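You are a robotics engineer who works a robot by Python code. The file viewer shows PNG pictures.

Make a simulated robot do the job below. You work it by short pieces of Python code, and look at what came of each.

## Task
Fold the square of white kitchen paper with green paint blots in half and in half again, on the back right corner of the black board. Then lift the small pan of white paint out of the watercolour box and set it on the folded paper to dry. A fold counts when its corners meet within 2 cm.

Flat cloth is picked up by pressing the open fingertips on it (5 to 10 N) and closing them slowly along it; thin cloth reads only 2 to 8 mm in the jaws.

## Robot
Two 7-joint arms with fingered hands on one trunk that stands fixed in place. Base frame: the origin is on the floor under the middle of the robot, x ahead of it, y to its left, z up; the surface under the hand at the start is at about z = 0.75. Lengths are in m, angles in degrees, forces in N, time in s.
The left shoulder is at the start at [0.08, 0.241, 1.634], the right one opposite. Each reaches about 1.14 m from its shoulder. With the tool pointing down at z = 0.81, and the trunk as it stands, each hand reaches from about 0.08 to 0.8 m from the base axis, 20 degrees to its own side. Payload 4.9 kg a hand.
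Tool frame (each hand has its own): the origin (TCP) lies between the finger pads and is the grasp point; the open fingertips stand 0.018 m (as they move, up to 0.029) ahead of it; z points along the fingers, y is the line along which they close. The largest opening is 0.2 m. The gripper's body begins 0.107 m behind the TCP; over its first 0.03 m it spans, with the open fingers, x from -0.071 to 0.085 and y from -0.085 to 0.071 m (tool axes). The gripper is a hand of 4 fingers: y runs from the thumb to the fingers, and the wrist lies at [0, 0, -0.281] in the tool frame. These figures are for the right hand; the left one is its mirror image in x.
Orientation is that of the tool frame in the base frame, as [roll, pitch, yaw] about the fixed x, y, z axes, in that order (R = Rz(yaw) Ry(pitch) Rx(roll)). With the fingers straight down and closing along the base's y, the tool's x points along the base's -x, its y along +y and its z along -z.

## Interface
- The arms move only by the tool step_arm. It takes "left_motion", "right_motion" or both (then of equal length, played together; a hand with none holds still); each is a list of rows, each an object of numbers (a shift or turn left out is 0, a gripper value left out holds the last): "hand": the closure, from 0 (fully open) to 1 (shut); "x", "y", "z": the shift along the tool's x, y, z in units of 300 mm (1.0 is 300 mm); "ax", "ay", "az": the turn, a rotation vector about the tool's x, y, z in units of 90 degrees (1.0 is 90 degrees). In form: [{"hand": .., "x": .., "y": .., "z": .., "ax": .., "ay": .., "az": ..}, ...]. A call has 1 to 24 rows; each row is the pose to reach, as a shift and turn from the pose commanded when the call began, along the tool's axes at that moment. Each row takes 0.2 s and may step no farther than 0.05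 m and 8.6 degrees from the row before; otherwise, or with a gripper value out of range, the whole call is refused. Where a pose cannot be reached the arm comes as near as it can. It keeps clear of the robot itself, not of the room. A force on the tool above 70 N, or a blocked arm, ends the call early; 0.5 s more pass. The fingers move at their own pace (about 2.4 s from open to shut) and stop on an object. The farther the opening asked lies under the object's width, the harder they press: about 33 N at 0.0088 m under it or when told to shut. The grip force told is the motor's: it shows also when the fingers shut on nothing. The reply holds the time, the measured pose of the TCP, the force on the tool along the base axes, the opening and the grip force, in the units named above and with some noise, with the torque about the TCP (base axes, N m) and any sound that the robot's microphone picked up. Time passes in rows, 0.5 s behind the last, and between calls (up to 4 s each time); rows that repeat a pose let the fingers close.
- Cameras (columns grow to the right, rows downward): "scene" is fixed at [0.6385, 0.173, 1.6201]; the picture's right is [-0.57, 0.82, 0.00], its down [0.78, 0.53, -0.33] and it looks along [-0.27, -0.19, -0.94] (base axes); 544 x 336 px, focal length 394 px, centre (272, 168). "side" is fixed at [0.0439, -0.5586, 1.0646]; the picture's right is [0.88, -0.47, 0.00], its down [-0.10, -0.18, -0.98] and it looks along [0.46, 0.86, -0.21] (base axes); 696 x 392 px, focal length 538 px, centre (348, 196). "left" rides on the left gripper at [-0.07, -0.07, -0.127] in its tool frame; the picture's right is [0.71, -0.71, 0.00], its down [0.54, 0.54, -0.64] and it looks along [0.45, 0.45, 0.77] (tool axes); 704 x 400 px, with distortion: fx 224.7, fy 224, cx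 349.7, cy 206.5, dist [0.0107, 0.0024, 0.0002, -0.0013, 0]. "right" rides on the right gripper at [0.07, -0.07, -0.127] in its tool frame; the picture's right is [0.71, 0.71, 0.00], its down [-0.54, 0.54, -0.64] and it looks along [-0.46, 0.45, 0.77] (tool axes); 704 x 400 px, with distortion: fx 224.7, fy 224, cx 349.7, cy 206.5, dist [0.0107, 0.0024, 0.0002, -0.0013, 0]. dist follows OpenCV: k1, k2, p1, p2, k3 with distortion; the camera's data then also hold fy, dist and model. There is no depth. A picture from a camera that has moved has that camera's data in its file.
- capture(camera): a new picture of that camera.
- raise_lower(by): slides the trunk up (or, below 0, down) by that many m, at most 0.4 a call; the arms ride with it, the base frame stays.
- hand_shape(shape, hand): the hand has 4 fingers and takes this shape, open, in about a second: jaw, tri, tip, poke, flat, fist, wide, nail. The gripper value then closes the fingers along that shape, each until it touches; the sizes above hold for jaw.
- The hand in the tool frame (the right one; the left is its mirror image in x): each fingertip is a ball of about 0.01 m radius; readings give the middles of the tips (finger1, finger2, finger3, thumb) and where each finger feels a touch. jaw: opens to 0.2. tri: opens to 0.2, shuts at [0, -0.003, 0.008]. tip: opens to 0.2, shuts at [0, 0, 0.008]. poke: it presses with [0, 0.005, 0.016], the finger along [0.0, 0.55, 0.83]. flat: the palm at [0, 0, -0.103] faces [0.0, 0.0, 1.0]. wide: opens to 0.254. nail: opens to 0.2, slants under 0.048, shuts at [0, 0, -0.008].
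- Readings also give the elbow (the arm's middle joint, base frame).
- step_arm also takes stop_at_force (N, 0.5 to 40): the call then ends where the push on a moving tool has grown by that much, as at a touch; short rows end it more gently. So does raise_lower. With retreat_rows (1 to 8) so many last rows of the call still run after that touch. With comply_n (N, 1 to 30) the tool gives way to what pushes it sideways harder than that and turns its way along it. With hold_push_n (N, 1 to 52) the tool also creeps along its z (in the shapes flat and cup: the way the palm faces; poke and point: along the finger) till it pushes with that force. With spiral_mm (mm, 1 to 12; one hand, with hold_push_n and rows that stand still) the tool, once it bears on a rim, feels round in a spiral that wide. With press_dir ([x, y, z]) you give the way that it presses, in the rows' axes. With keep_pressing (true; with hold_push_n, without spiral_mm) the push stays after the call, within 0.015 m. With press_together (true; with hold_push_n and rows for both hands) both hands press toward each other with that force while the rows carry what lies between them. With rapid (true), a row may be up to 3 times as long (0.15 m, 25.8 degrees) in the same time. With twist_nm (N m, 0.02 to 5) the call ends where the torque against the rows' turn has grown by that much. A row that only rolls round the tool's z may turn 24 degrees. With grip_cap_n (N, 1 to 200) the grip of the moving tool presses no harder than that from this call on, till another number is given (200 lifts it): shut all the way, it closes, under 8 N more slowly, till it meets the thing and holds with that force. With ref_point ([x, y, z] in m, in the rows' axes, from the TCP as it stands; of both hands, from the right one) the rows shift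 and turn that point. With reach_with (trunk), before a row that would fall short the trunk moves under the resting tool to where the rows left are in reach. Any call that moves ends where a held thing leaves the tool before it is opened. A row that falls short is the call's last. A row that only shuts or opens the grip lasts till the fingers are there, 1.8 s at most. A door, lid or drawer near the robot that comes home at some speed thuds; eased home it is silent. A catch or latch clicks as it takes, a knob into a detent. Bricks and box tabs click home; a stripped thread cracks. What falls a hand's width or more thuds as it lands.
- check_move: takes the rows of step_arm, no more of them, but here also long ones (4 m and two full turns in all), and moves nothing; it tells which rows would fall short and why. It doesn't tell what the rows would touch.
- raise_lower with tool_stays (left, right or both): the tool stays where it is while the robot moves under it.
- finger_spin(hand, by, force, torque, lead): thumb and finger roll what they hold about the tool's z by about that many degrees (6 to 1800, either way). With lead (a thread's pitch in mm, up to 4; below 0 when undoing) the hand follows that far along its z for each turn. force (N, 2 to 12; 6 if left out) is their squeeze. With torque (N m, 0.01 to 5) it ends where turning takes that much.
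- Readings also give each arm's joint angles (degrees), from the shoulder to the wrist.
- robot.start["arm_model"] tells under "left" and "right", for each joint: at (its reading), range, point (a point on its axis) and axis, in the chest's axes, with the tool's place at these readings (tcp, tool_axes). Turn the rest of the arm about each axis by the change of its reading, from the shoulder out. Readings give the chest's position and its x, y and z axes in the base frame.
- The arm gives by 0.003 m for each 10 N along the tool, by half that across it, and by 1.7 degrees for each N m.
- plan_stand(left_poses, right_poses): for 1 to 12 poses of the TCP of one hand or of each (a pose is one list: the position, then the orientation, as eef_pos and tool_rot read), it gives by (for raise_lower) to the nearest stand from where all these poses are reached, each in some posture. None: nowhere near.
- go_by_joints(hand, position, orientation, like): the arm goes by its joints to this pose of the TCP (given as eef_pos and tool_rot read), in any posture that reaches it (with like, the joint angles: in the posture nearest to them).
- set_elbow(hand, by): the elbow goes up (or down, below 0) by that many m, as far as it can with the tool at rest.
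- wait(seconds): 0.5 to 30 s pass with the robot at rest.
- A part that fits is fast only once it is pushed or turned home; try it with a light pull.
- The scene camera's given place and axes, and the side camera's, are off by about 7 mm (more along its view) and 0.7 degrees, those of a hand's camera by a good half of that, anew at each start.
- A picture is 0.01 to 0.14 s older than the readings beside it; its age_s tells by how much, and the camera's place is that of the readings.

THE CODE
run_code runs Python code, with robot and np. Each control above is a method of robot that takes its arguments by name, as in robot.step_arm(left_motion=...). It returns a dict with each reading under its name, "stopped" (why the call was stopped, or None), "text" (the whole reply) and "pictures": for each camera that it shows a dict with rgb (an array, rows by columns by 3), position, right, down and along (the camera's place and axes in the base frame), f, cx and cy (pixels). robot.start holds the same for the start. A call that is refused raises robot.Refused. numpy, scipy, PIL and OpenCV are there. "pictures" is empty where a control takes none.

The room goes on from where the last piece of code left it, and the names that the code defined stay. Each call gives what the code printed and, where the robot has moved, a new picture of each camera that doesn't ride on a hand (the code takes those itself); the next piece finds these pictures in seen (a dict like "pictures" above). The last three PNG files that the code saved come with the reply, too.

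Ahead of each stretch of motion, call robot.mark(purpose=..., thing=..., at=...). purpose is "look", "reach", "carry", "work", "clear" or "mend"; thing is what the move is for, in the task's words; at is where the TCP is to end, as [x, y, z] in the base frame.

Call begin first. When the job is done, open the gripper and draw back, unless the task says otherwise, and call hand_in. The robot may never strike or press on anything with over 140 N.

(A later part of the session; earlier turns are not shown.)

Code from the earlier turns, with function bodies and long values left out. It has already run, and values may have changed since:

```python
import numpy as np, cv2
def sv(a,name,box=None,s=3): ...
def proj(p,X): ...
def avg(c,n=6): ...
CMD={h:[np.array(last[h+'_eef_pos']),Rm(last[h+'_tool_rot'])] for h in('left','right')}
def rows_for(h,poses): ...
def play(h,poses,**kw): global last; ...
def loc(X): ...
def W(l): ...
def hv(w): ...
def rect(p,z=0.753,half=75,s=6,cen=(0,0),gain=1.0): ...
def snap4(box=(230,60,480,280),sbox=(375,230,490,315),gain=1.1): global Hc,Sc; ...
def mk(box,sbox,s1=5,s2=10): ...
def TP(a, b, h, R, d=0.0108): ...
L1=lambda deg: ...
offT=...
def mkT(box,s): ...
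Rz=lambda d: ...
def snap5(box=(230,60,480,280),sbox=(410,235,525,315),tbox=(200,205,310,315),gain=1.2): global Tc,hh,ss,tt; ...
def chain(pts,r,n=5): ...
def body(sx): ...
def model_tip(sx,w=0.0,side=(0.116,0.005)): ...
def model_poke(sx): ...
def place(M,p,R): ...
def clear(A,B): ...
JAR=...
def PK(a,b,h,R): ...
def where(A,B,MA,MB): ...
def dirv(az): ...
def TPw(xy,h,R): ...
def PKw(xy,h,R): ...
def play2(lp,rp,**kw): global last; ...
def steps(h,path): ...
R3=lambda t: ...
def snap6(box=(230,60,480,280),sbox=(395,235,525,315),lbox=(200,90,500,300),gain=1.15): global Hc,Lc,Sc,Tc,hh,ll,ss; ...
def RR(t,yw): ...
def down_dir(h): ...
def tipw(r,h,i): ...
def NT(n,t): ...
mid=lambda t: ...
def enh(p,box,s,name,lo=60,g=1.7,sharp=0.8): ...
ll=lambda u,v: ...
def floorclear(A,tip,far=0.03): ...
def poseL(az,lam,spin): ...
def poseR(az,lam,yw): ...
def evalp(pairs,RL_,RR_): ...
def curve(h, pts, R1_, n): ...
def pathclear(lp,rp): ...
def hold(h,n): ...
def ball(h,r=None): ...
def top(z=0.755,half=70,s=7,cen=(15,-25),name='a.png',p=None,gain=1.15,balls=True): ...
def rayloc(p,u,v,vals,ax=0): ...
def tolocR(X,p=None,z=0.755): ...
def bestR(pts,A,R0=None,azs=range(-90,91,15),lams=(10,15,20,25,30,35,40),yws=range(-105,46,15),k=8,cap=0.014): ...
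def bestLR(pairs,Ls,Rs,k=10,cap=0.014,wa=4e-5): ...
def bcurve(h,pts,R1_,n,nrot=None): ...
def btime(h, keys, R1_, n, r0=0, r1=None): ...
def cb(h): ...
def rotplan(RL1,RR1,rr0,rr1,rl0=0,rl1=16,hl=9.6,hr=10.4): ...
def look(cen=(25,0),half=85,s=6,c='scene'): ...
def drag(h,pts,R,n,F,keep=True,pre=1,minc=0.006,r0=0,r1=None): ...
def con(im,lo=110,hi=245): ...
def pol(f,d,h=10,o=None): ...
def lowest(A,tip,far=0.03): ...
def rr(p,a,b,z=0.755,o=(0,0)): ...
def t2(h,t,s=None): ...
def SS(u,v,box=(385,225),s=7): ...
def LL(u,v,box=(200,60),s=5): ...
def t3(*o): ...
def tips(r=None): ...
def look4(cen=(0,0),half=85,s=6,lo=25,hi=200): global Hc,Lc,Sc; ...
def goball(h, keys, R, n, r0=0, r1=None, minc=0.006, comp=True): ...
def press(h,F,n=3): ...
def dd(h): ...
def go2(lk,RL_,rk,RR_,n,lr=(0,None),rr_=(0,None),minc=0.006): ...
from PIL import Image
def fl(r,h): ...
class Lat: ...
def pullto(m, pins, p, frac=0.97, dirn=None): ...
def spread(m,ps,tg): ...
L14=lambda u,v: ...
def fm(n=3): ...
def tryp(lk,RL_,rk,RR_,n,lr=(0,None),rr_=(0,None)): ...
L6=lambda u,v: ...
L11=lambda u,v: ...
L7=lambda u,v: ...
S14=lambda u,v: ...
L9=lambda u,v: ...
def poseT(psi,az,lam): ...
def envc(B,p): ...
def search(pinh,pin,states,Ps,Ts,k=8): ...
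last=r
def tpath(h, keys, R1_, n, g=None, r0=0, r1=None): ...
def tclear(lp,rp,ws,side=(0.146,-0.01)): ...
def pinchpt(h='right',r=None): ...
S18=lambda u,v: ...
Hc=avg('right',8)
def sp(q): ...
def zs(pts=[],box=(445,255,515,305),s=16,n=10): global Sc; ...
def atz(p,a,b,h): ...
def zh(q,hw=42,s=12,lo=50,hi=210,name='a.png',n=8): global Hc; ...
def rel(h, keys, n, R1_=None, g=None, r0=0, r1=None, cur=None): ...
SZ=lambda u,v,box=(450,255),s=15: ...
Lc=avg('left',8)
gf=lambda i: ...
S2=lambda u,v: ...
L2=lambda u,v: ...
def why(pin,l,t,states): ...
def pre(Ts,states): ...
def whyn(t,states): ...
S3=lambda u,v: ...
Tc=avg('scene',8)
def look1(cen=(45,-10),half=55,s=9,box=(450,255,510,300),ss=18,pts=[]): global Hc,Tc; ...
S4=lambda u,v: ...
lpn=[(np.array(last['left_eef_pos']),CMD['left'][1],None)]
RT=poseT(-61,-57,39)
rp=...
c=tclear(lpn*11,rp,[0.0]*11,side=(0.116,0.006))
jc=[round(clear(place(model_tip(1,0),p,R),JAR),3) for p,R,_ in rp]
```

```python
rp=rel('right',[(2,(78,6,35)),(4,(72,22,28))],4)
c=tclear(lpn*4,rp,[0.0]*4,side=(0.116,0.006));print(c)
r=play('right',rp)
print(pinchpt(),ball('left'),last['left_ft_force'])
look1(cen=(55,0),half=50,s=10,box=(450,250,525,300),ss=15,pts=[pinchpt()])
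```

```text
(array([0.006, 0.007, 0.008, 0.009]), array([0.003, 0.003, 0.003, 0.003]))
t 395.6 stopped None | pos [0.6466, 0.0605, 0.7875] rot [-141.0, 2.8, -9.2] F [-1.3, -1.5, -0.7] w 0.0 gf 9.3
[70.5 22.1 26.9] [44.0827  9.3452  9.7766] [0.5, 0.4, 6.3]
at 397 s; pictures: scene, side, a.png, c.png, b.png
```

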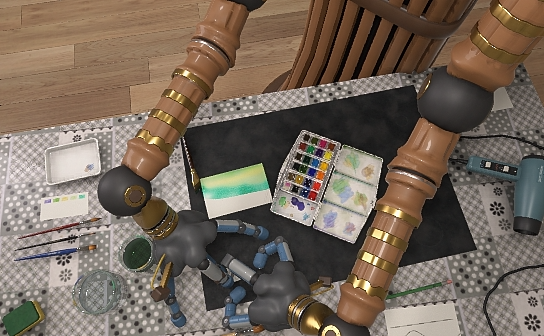

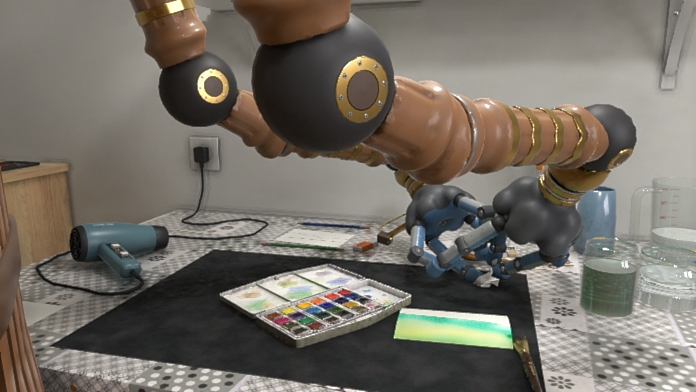

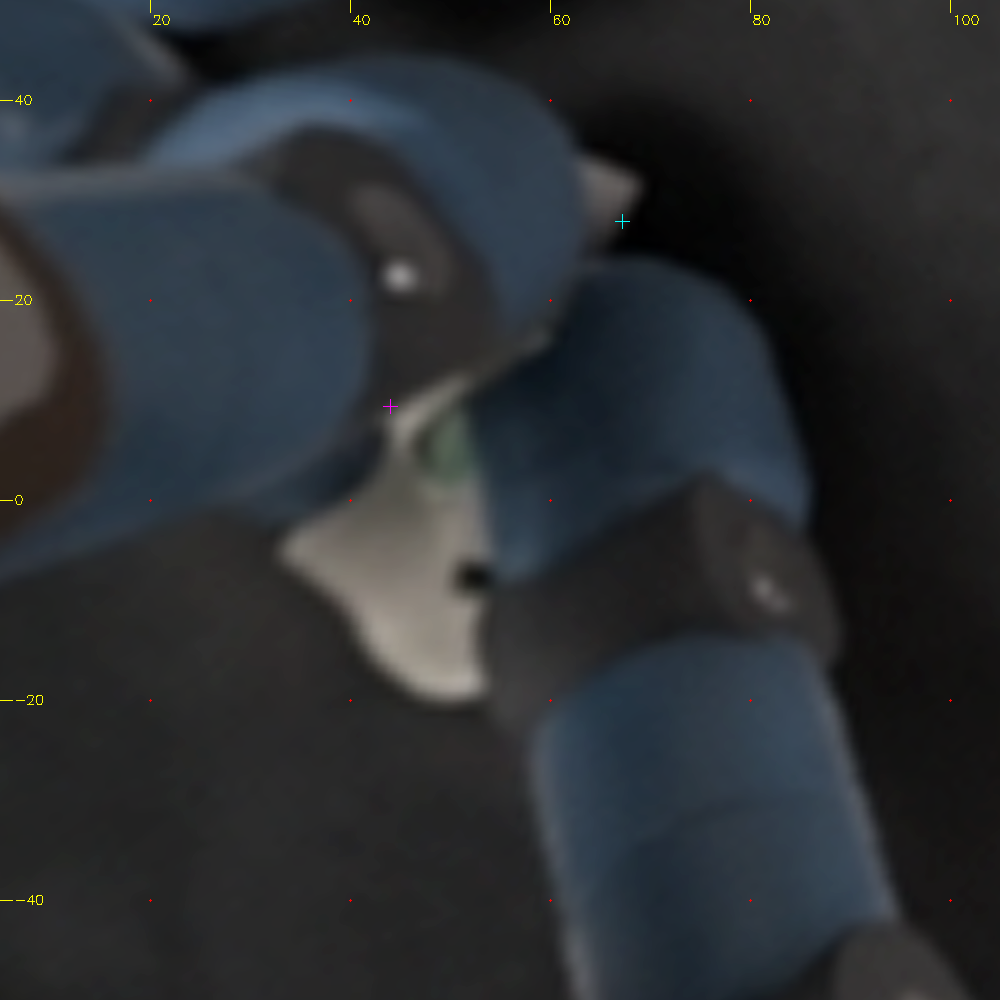

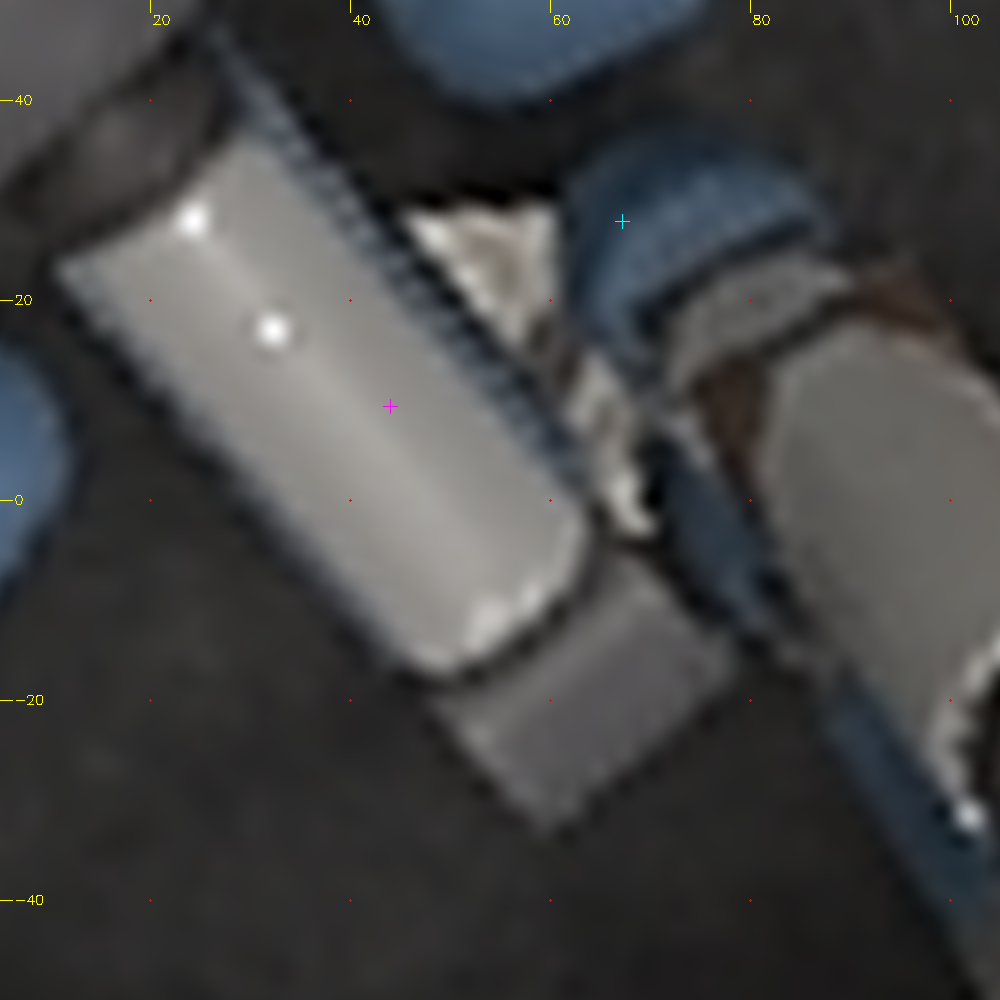

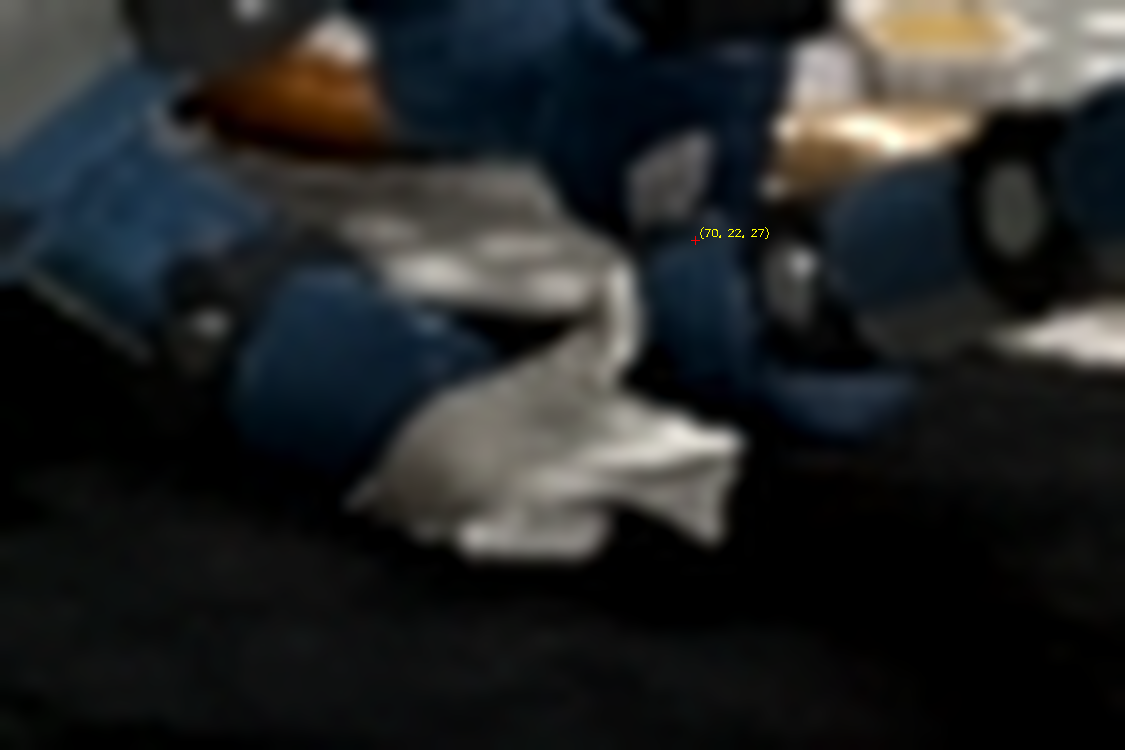

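```python
RT=poseT(-56,-54,24)
robot.mark(purpose='clear',thing='kitchen paper',at=[float(x) for x in TP(78,-55,48,RT)])
rp=rel('right',[(1,(71,22,26.5)),(2,(73,21.5,26)),(5,(96,13,27)),(7,(100,-12,43)),(10,(78,-55,48))],10,RT,g=0.94,r0=2,r1=6)
c=tclear(lpn*10,rp,[0.006,0.012]+[0.012]*8);print(c,steps('right',rp))
jc=[round(clear(place(model_tip(1,0.012,(0.146,-0.01)),p,R),JAR),3) for p,R,_ in rp];print(jc)
if c[0].min()>0.001 and min(jc)>0.009:
    r=play('right',rp)
    print(pinchpt(),ball('left'),last['left_ft_force'])
    look((55,0),50,10);zs([],box=(455,250,520,300),s=17,n=6)
```

```text
(array([0.01 , 0.012, 0.016, 0.021, 0.024, 0.022, 0.02 , 0.018, 0.019,
       0.025]), array([0.003, 0.003, 0.003, 0.003, 0.003, 0.003, 0.003, 0.003, 0.003,
       0.003])) (np.float64(0.019), np.float64(4.4))
[0.02, 0.018, 0.016, 0.014, 0.014, 0.016, 0.02, 0.026, 0.018, 0.012]
t 400.3 stopped None | pos [0.6048, -0.0016, 0.8097] rot [-155.9, 1.1, -5.2] F [0.1, -0.4, -0.8] w 0.0124 gf 0.0
[ 80.2 -57.   50.3] [43.9532  9.0343  8.8223] [0.3, 0.6, 8.3]
at 400 s; pictures: scene, side, a.png, c.png, b.png
```

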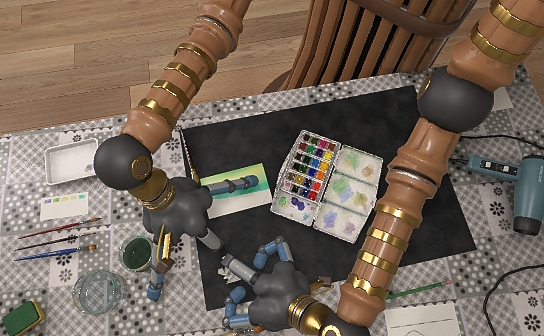

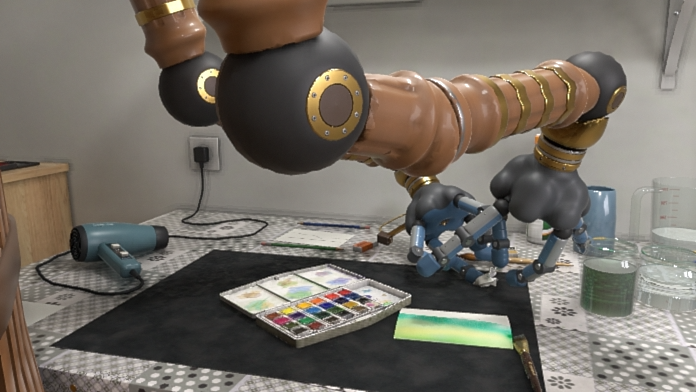

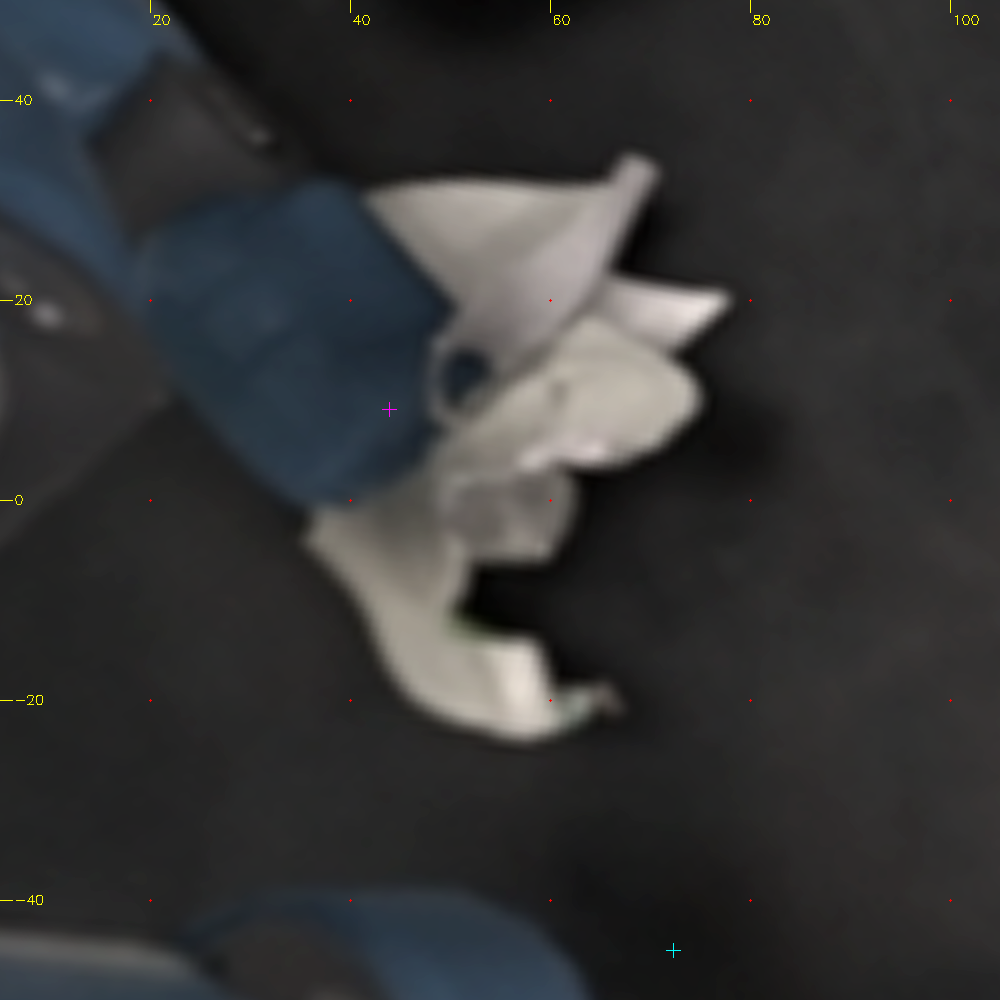

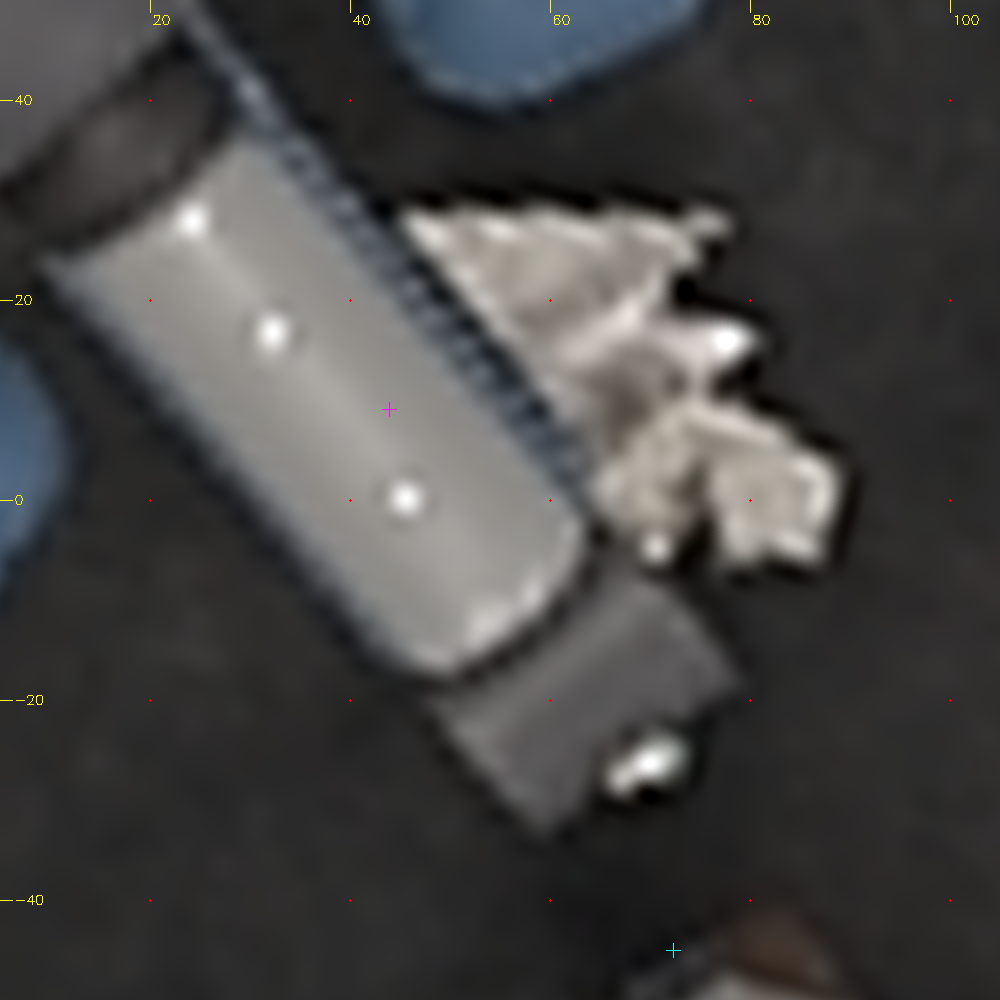

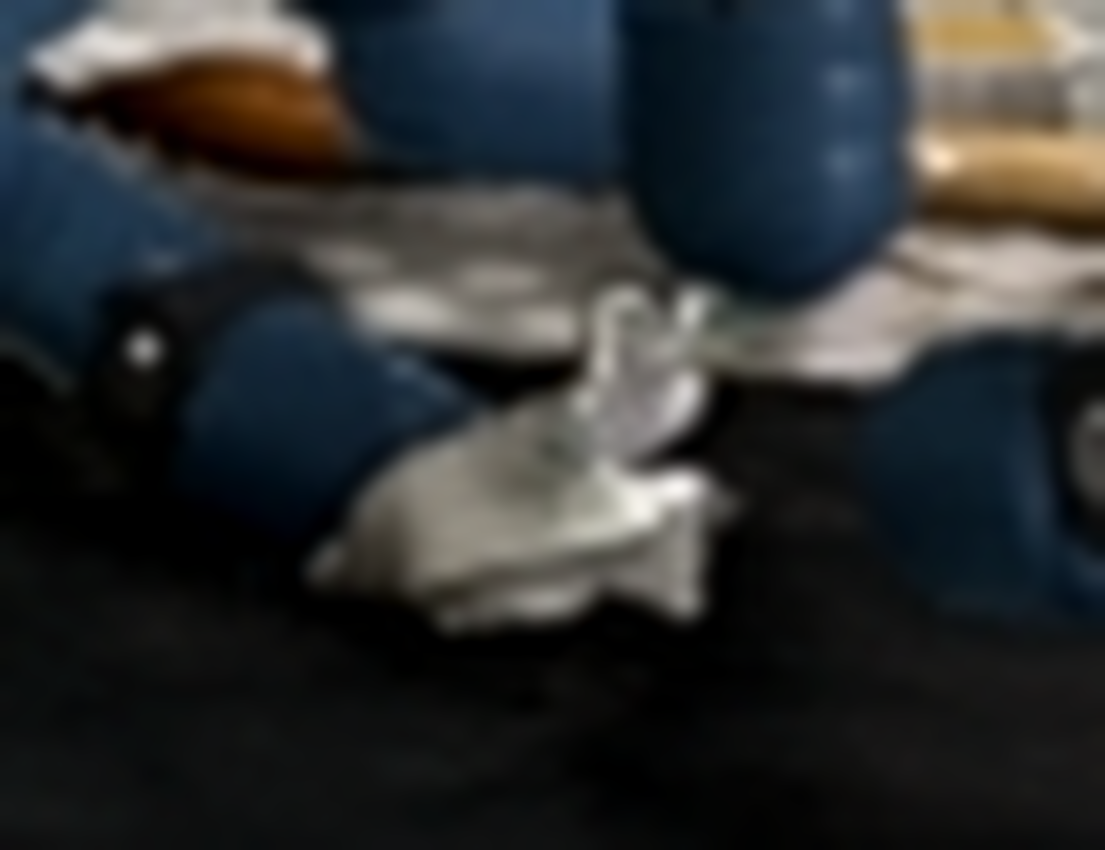

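```python
zh((58,-2,10),42,12,lo=25,hi=225,n=8)
zs([],box=(470,264,503,292),s=34,n=12)
u,v=proj(Lc,W((50,-10,12)));lb=(int(u-45),int(v-40),int(u+45),int(v+40))
sv(con(Lc['rgb'],5,240),'c.png',lb,11)
print(loc(np.array(Hc['position'])))
```

```text
[135.7098 -10.8548 200.1   ]
at 400 s; pictures: a.png, b.png, c.png
```

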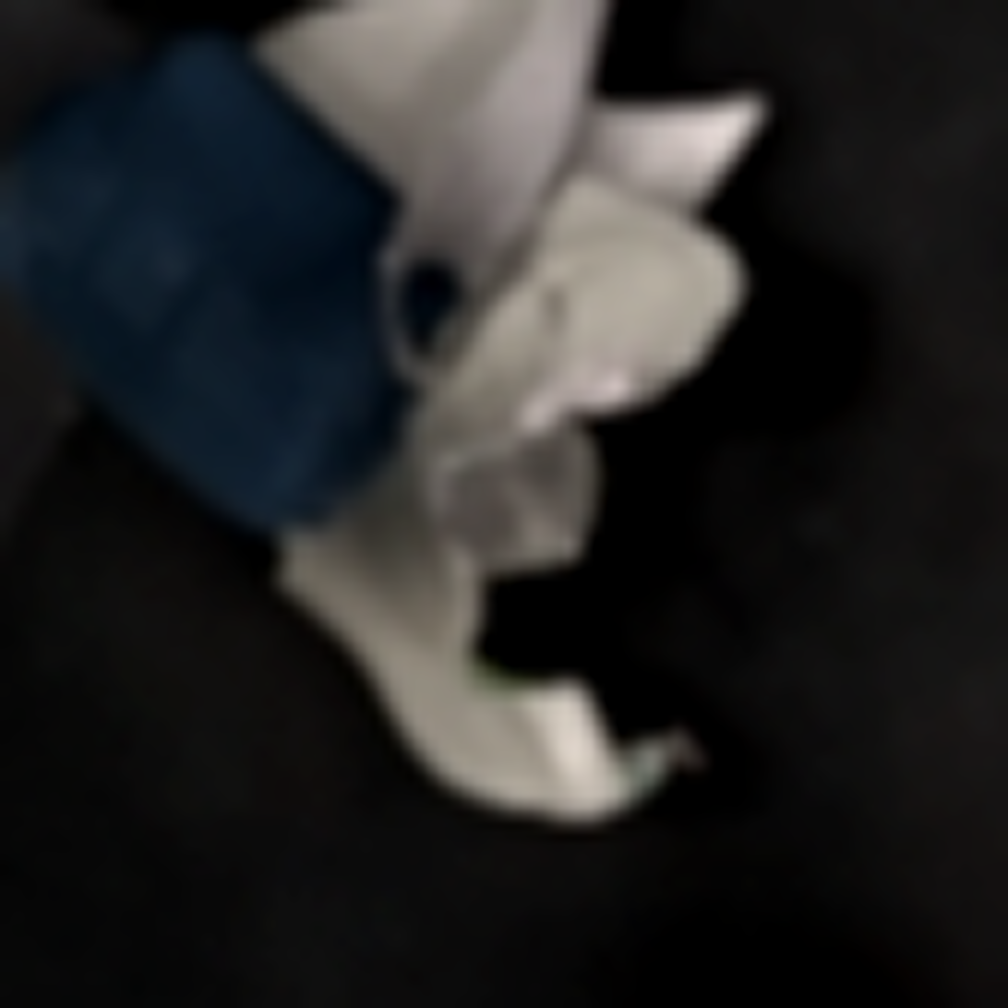

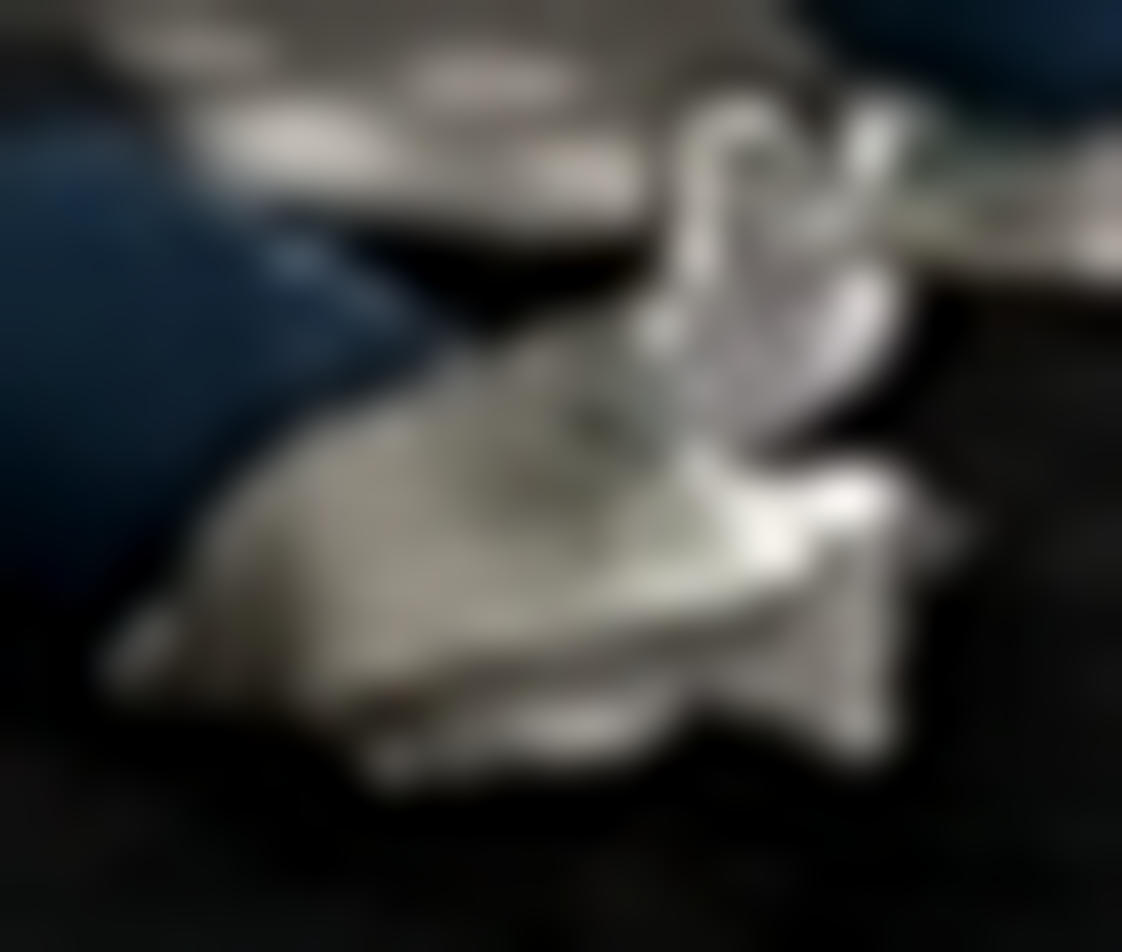

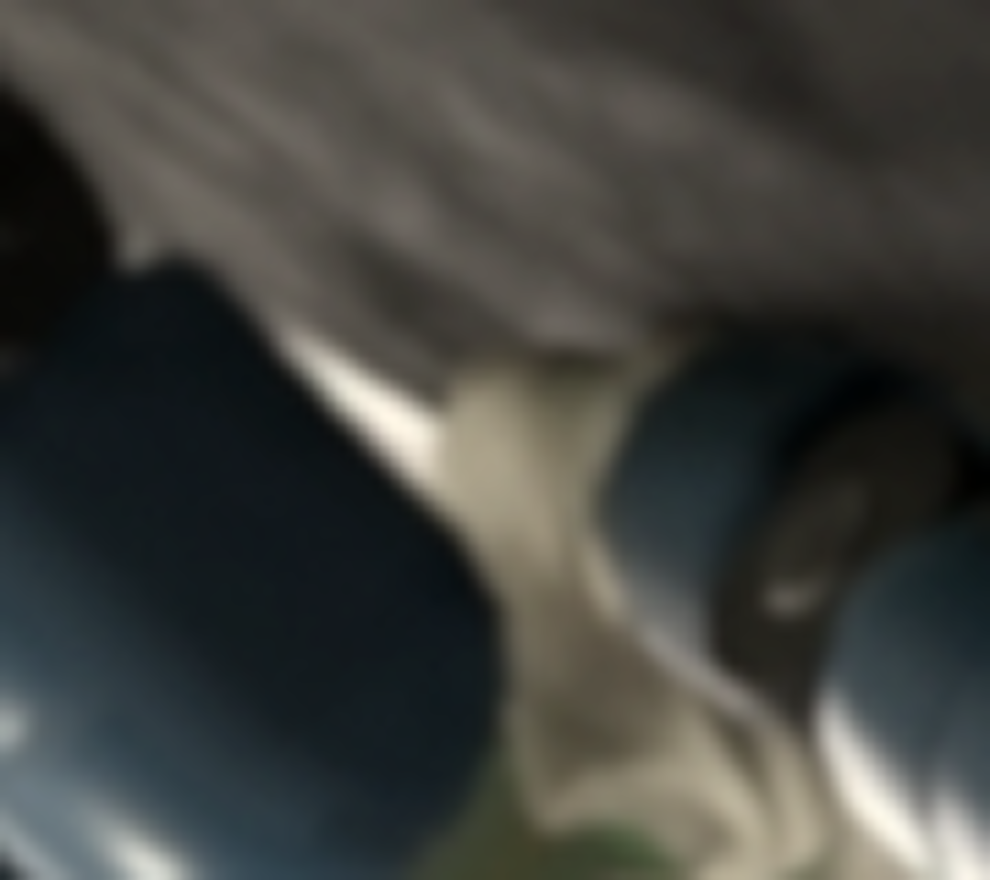

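```python
S5=lambda u,v:SZ(u,v,(470,264),34)
print('Dround',t2((75,10.5),(89,0)),'Dback',t2((63,18),(74,10)),'Dtip1',t2((66,3.5),(87,-6)),t2((57,3),(77,-6)))
print('A',t2((69,34),(78,27.5)),'B',t2((78,20.5),(81,16)))
print('Cblade top',t3(rr(Hc,62,-21),S5(860,480)),t3(rr(Hc,65,-18.5),S5(890,490)),'low',t3(rr(Hc,67.5,-21.5),S5(870,760)),t3(rr(Hc,65,-18.5),S5(870,760)))
print('M1',t3(rr(Hc,59,-23),S5(790,570)),t3(rr(Hc,58,-14),S5(760,500)),t3(rr(Hc,58,-14),S5(860,480)),'edge',t3(rr(Hc,47,-20),S5(430,670)),'O',t3(rr(Hc,35,-4),S5(110,680)))
print(t3(rr(Tc,71,-26,o=offT),S5(860,480)),t3(rr(Tc,67,-29,o=offT),S5(790,570)))
Tc=avg('scene',10);im=rect(Tc,0.755,30,16,(70,0),1.0);Image.fromarray(con(im,60,250)).save('b.png')
```

```text
Dround (array([84.1,  5.9, 34.5]), [0.0013, 0.0013]) Dback (array([70.3, 14.2, 24. ]), [0.0009, 0.0009]) Dtip1 (array([80.6,  0.3, 44.4]), [0.0002, 0.0002]) (array([71.5,  0. , 39.8]), [0.0004, 0.0004])
A (array([74.4, 30.2, 19.1]), [0.0002, 0.0002]) B (array([78.9, 18.7,  8.1]), [0.0011, 0.0011])
Cblade top (array([ 67.9, -20. ,  20.1]), [0.0005, 0.0005]) (array([ 69.8, -17.7,  18.8]), [0.0009, 0.0009]) low (array([ 68.7, -21.2,   7.1]), [0.0002, 0.0002]) (array([ 67.6, -18.6,   6.7]), [0.0012, 0.0012])
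M1 (array([ 64.3, -22.2,  16.5]), [0.0001, 0.0001]) (array([ 63.5, -13.8,  16.8]), [0.0, 0.0]) (array([ 66.2, -14.1,  19. ]), [0.0018, 0.0018]) edge (array([ 49.2, -19.6,   9.3]), [0.0005, 0.0005]) O (array([34.9, -4. ,  2.4]), [0.0002, 0.0002])
(array([ 67.2, -22.1,  21. ]), [0.0, 0.0]) (array([ 63.8, -25.6,  17.7]), [0.0003, 0.0003])
at 400 s; pictures: b.png
```

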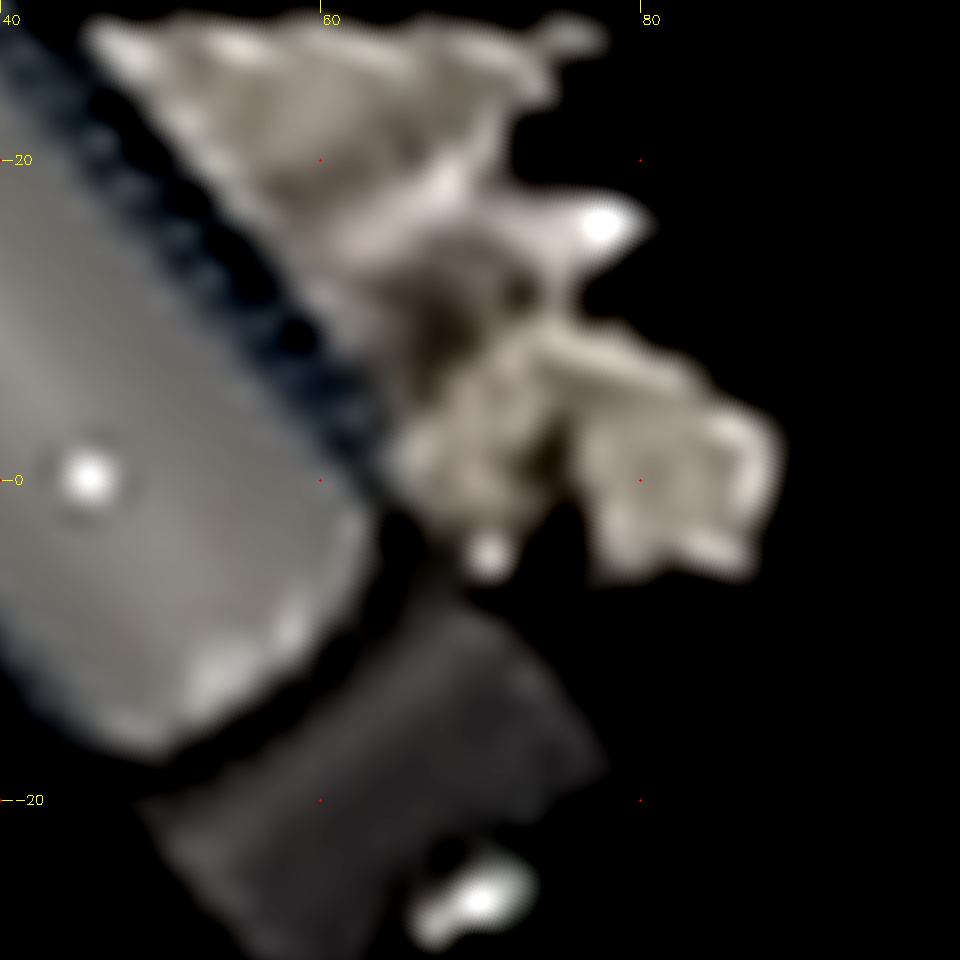

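```python
lpn=[(np.array(last['left_eef_pos']),CMD['left'][1],None)]
for t in [(-60,-56,30),(-65,-60,30),(-70,-64,30),(-60,-56,36),(-66,-60,36),(-55,-52,30)]:
    R=poseT(*t);o=[]
    for q,w,sd in [((80,0,55),0.018,(0.146,-0.01)),((78,4,36),0.018,(0.146,-0.01)),((78,4,36),0,(0.116,0.006)),((80,30,24),0.0,(0.116,0.006)),((84,34,22),0.0,(0.116,0.006)),((84,34,22),0.012,(0.146,-0.01))]:
        p=W(q)-R@np.array([0,0,0.01]);c=tclear(lpn,[(p,R,None)],[w],sd);o.append((float(c[0][0]),round(float(clear(place(model_tip(1,w,sd),p,R),JAR)),3)))
    print(t,o)
```

```text
(-60, -56, 30) [(0.003, 0.04), (0.005, 0.034), (0.005, 0.034), (0.002, 0.022), (-0.001, 0.018), (0.002, 0.018)]
(-65, -60, 30) [(0.005, 0.035), (0.007, 0.031), (0.006, 0.032), (-0.007, 0.029), (-0.011, 0.024), (0.002, 0.024)]
(-70, -64, 30) [(0.007, 0.027), (0.009, 0.024), (0.007, 0.027), (-0.014, 0.036), (-0.018, 0.032), (-0.004, 0.032)]
(-60, -56, 36) [(0.004, 0.034), (0.005, 0.025), (0.006, 0.025), (0.002, 0.013), (-0.001, 0.008), (0.004, 0.008)]
(-66, -60, 36) [(0.006, 0.025), (0.007, 0.02), (0.007, 0.021), (-0.007, 0.022), (-0.012, 0.017), (0.004, 0.017)]
(-55, -52, 30) [(0.002, 0.034), (0.003, 0.028), (0.003, 0.028), (0.009, 0.017), (0.007, 0.012), (0.002, 0.012)]
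at 400 s; pictures: none, as the robot has not moved
```

```python
RT=poseT(-58,-55,30)
robot.mark(purpose='reach',thing='kitchen paper',at=[float(x) for x in TP(78,4,36,RT)])
rp=rel('right',[(3,(85,-22,52)),(5,(83,-4,50)),(8,(78.5,3.5,37))],8,RT,g=0.91,r1=4)
c=tclear(lpn*8,rp,[0.018]*8);print(c)
assert c[0].min()>0.0
r=play('right',rp)
print(pinchpt(),[np.round(loc(tipw(last,'right',i)),1) for i in (1,3)],ball('left'),last['left_ft_force'])
look((60,0),50,10);zs([pinchpt()],box=(460,250,525,300),s=17,n=4)
```

```text
(array([0.013, 0.007, 0.004, 0.003, 0.003, 0.003, 0.004, 0.004]), array([0.003, 0.003, 0.003, 0.003, 0.003, 0.003, 0.003, 0.003]))
t 402.7 stopped None | pos [0.6425, 0.045, 0.7966] rot [-150.1, 1.7, -6.9] F [-0.9, -0.3, -1.0] w 0.0181 gf 0.1
[78.8  2.9 37.6] [array([ 87.2, -10. ,  28.8]), array([70.3, 15.9, 46.4])] [43.5524  8.5767  9.3223] [-0.2, 0.8, 6.6]
at 403 s; pictures: scene, side, a.png, c.png, b.png
```

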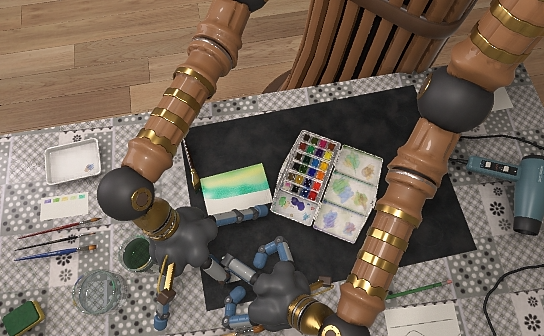

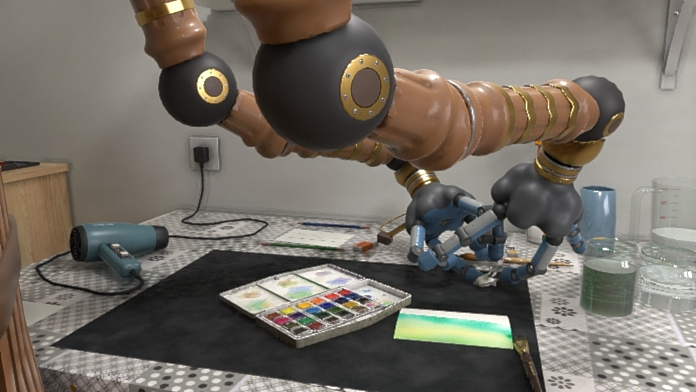

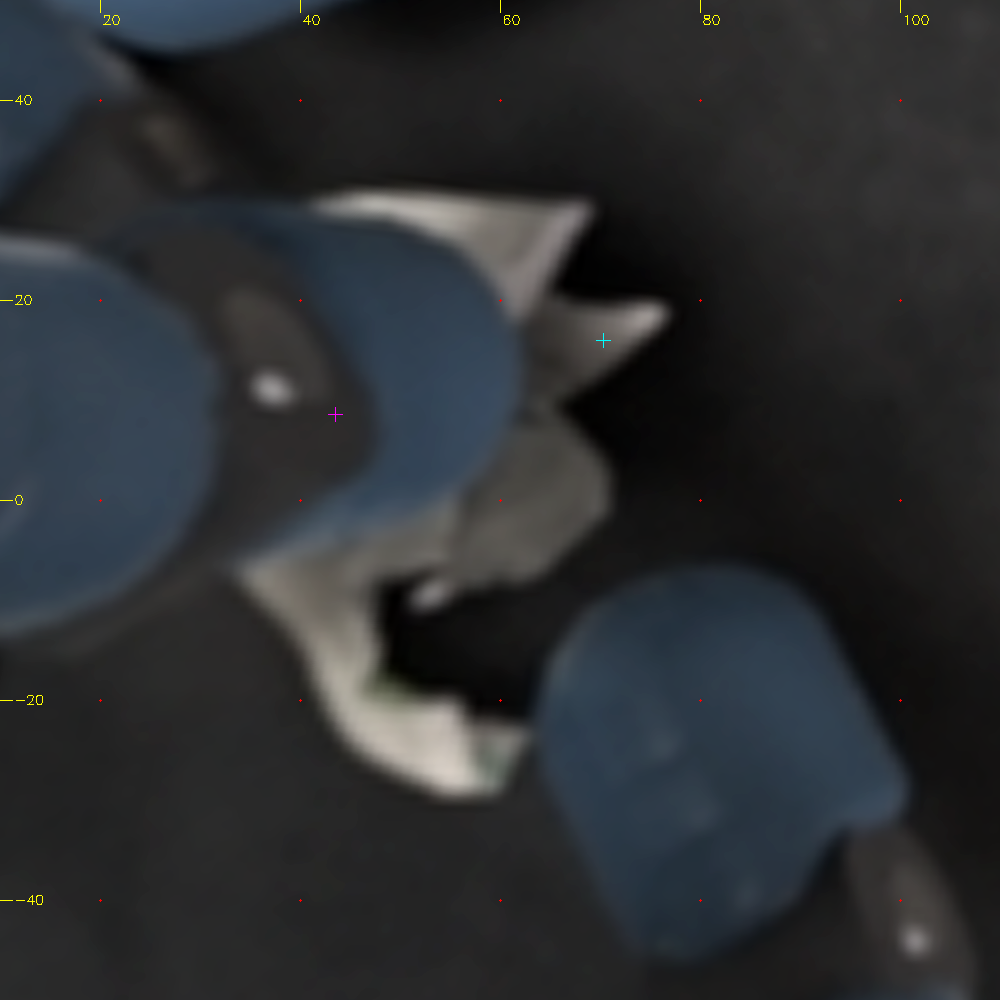

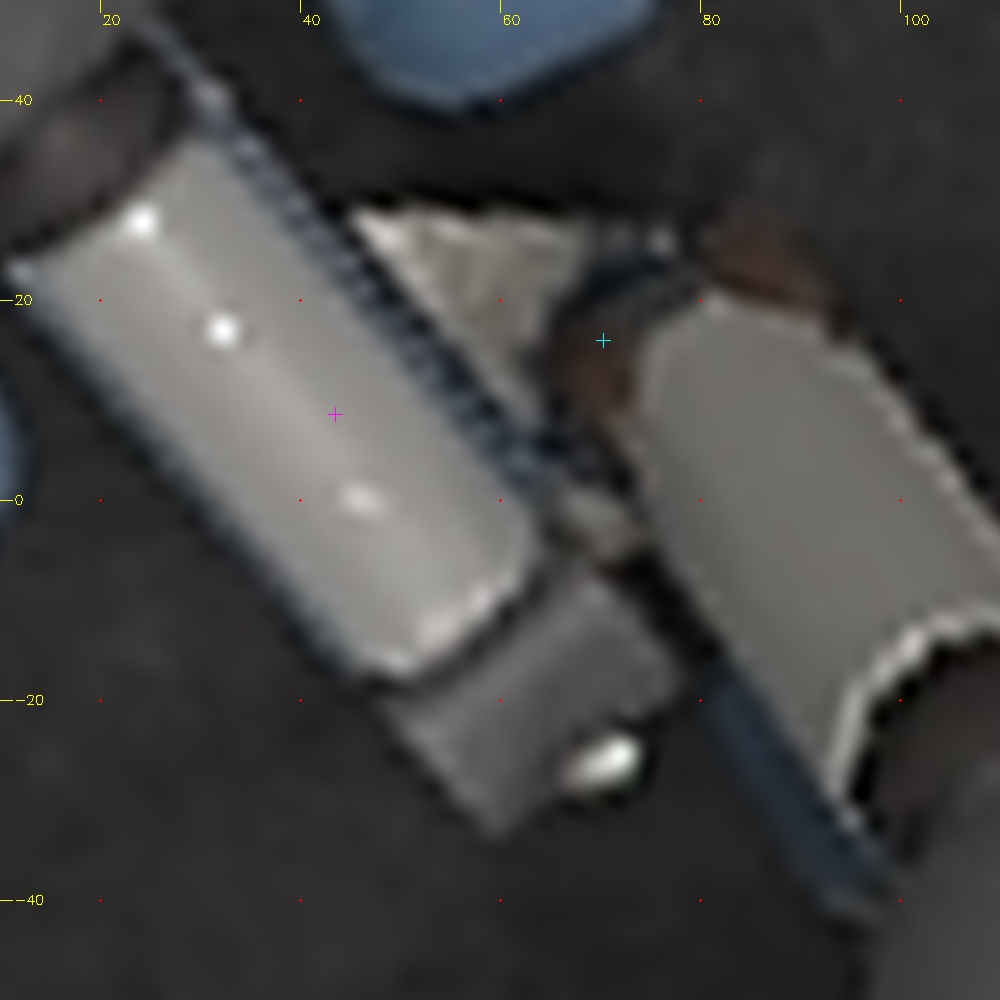

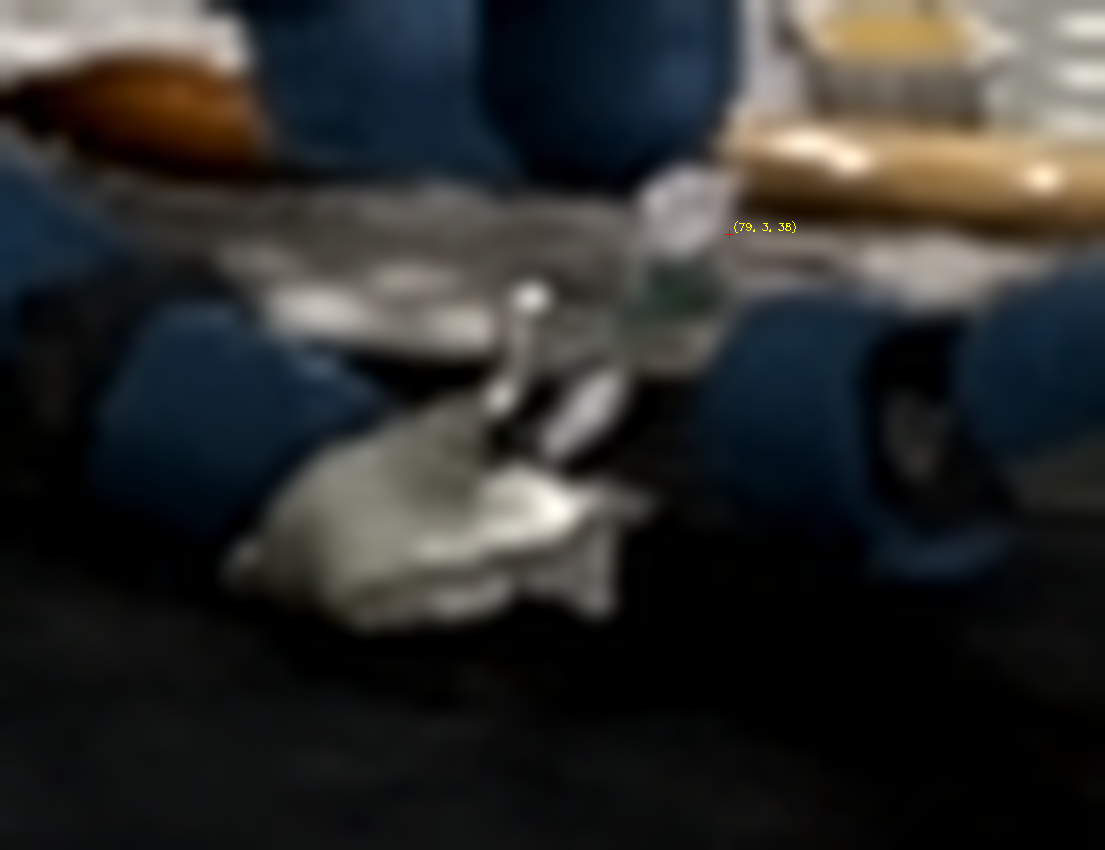

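```python
robot.mark(purpose='work',thing='kitchen paper',at=[float(x) for x in TP(82,31,24,RT)])
rp=rel('right',[(2,(76.5,2.5,39))],4,g=1.0)
r=play('right',rp,grip_cap_n=9);print(pinchpt(),last['right_fingertips'])
RT=poseT(-56,-53,30)
rp=rel('right',[(2,(79,15,36)),(5,(82,31,24))],5,RT)
c=tclear(lpn*5,rp,[0.0]*5,side=(0.116,0.006));print(c,[round(clear(place(model_tip(1,0),p,R),JAR),3) for p,R,_ in rp])
if c[0].min()>0.001:
    r=play('right',rp)
    print(pinchpt(),ball('left'),last['left_ft_force'])
look1(cen=(60,5),half=50,s=10,box=(460,250,525,300),ss=17,pts=[pinchpt()])
```

```text
t 403.9 stopped None | pos [0.6394, 0.0467, 0.7974] rot [-150.1, 1.7, -7.0] F [-0.9, -0.6, 0.9] w 0.0 gf 8.7
[74.4  4.1 33.9] [[0.1442, -0.0003, -0.0112], [-0.0004, 0.0098, 0.0127], [-0.1466, -0.0001, -0.0131], [0.0002, -0.0075, 0.0125]]
(array([0.007, 0.011, 0.016, 0.013, 0.008]), array([0.003, 0.003, 0.003, 0.003, 0.003])) [0.033, 0.031, 0.028, 0.023, 0.018]
t 405.4 stopped None | pos [0.6642, 0.0613, 0.7868] rot [-150.2, 1.7, -4.7] F [0.5, 0.2, -0.3] w 0.0 gf 9.4
[83.6 32.4 25.6] [41.1841 10.3289  8.71  ] [0.8, -0.7, 6.1]
at 405 s; pictures: scene, side, a.png, c.png, b.png
```

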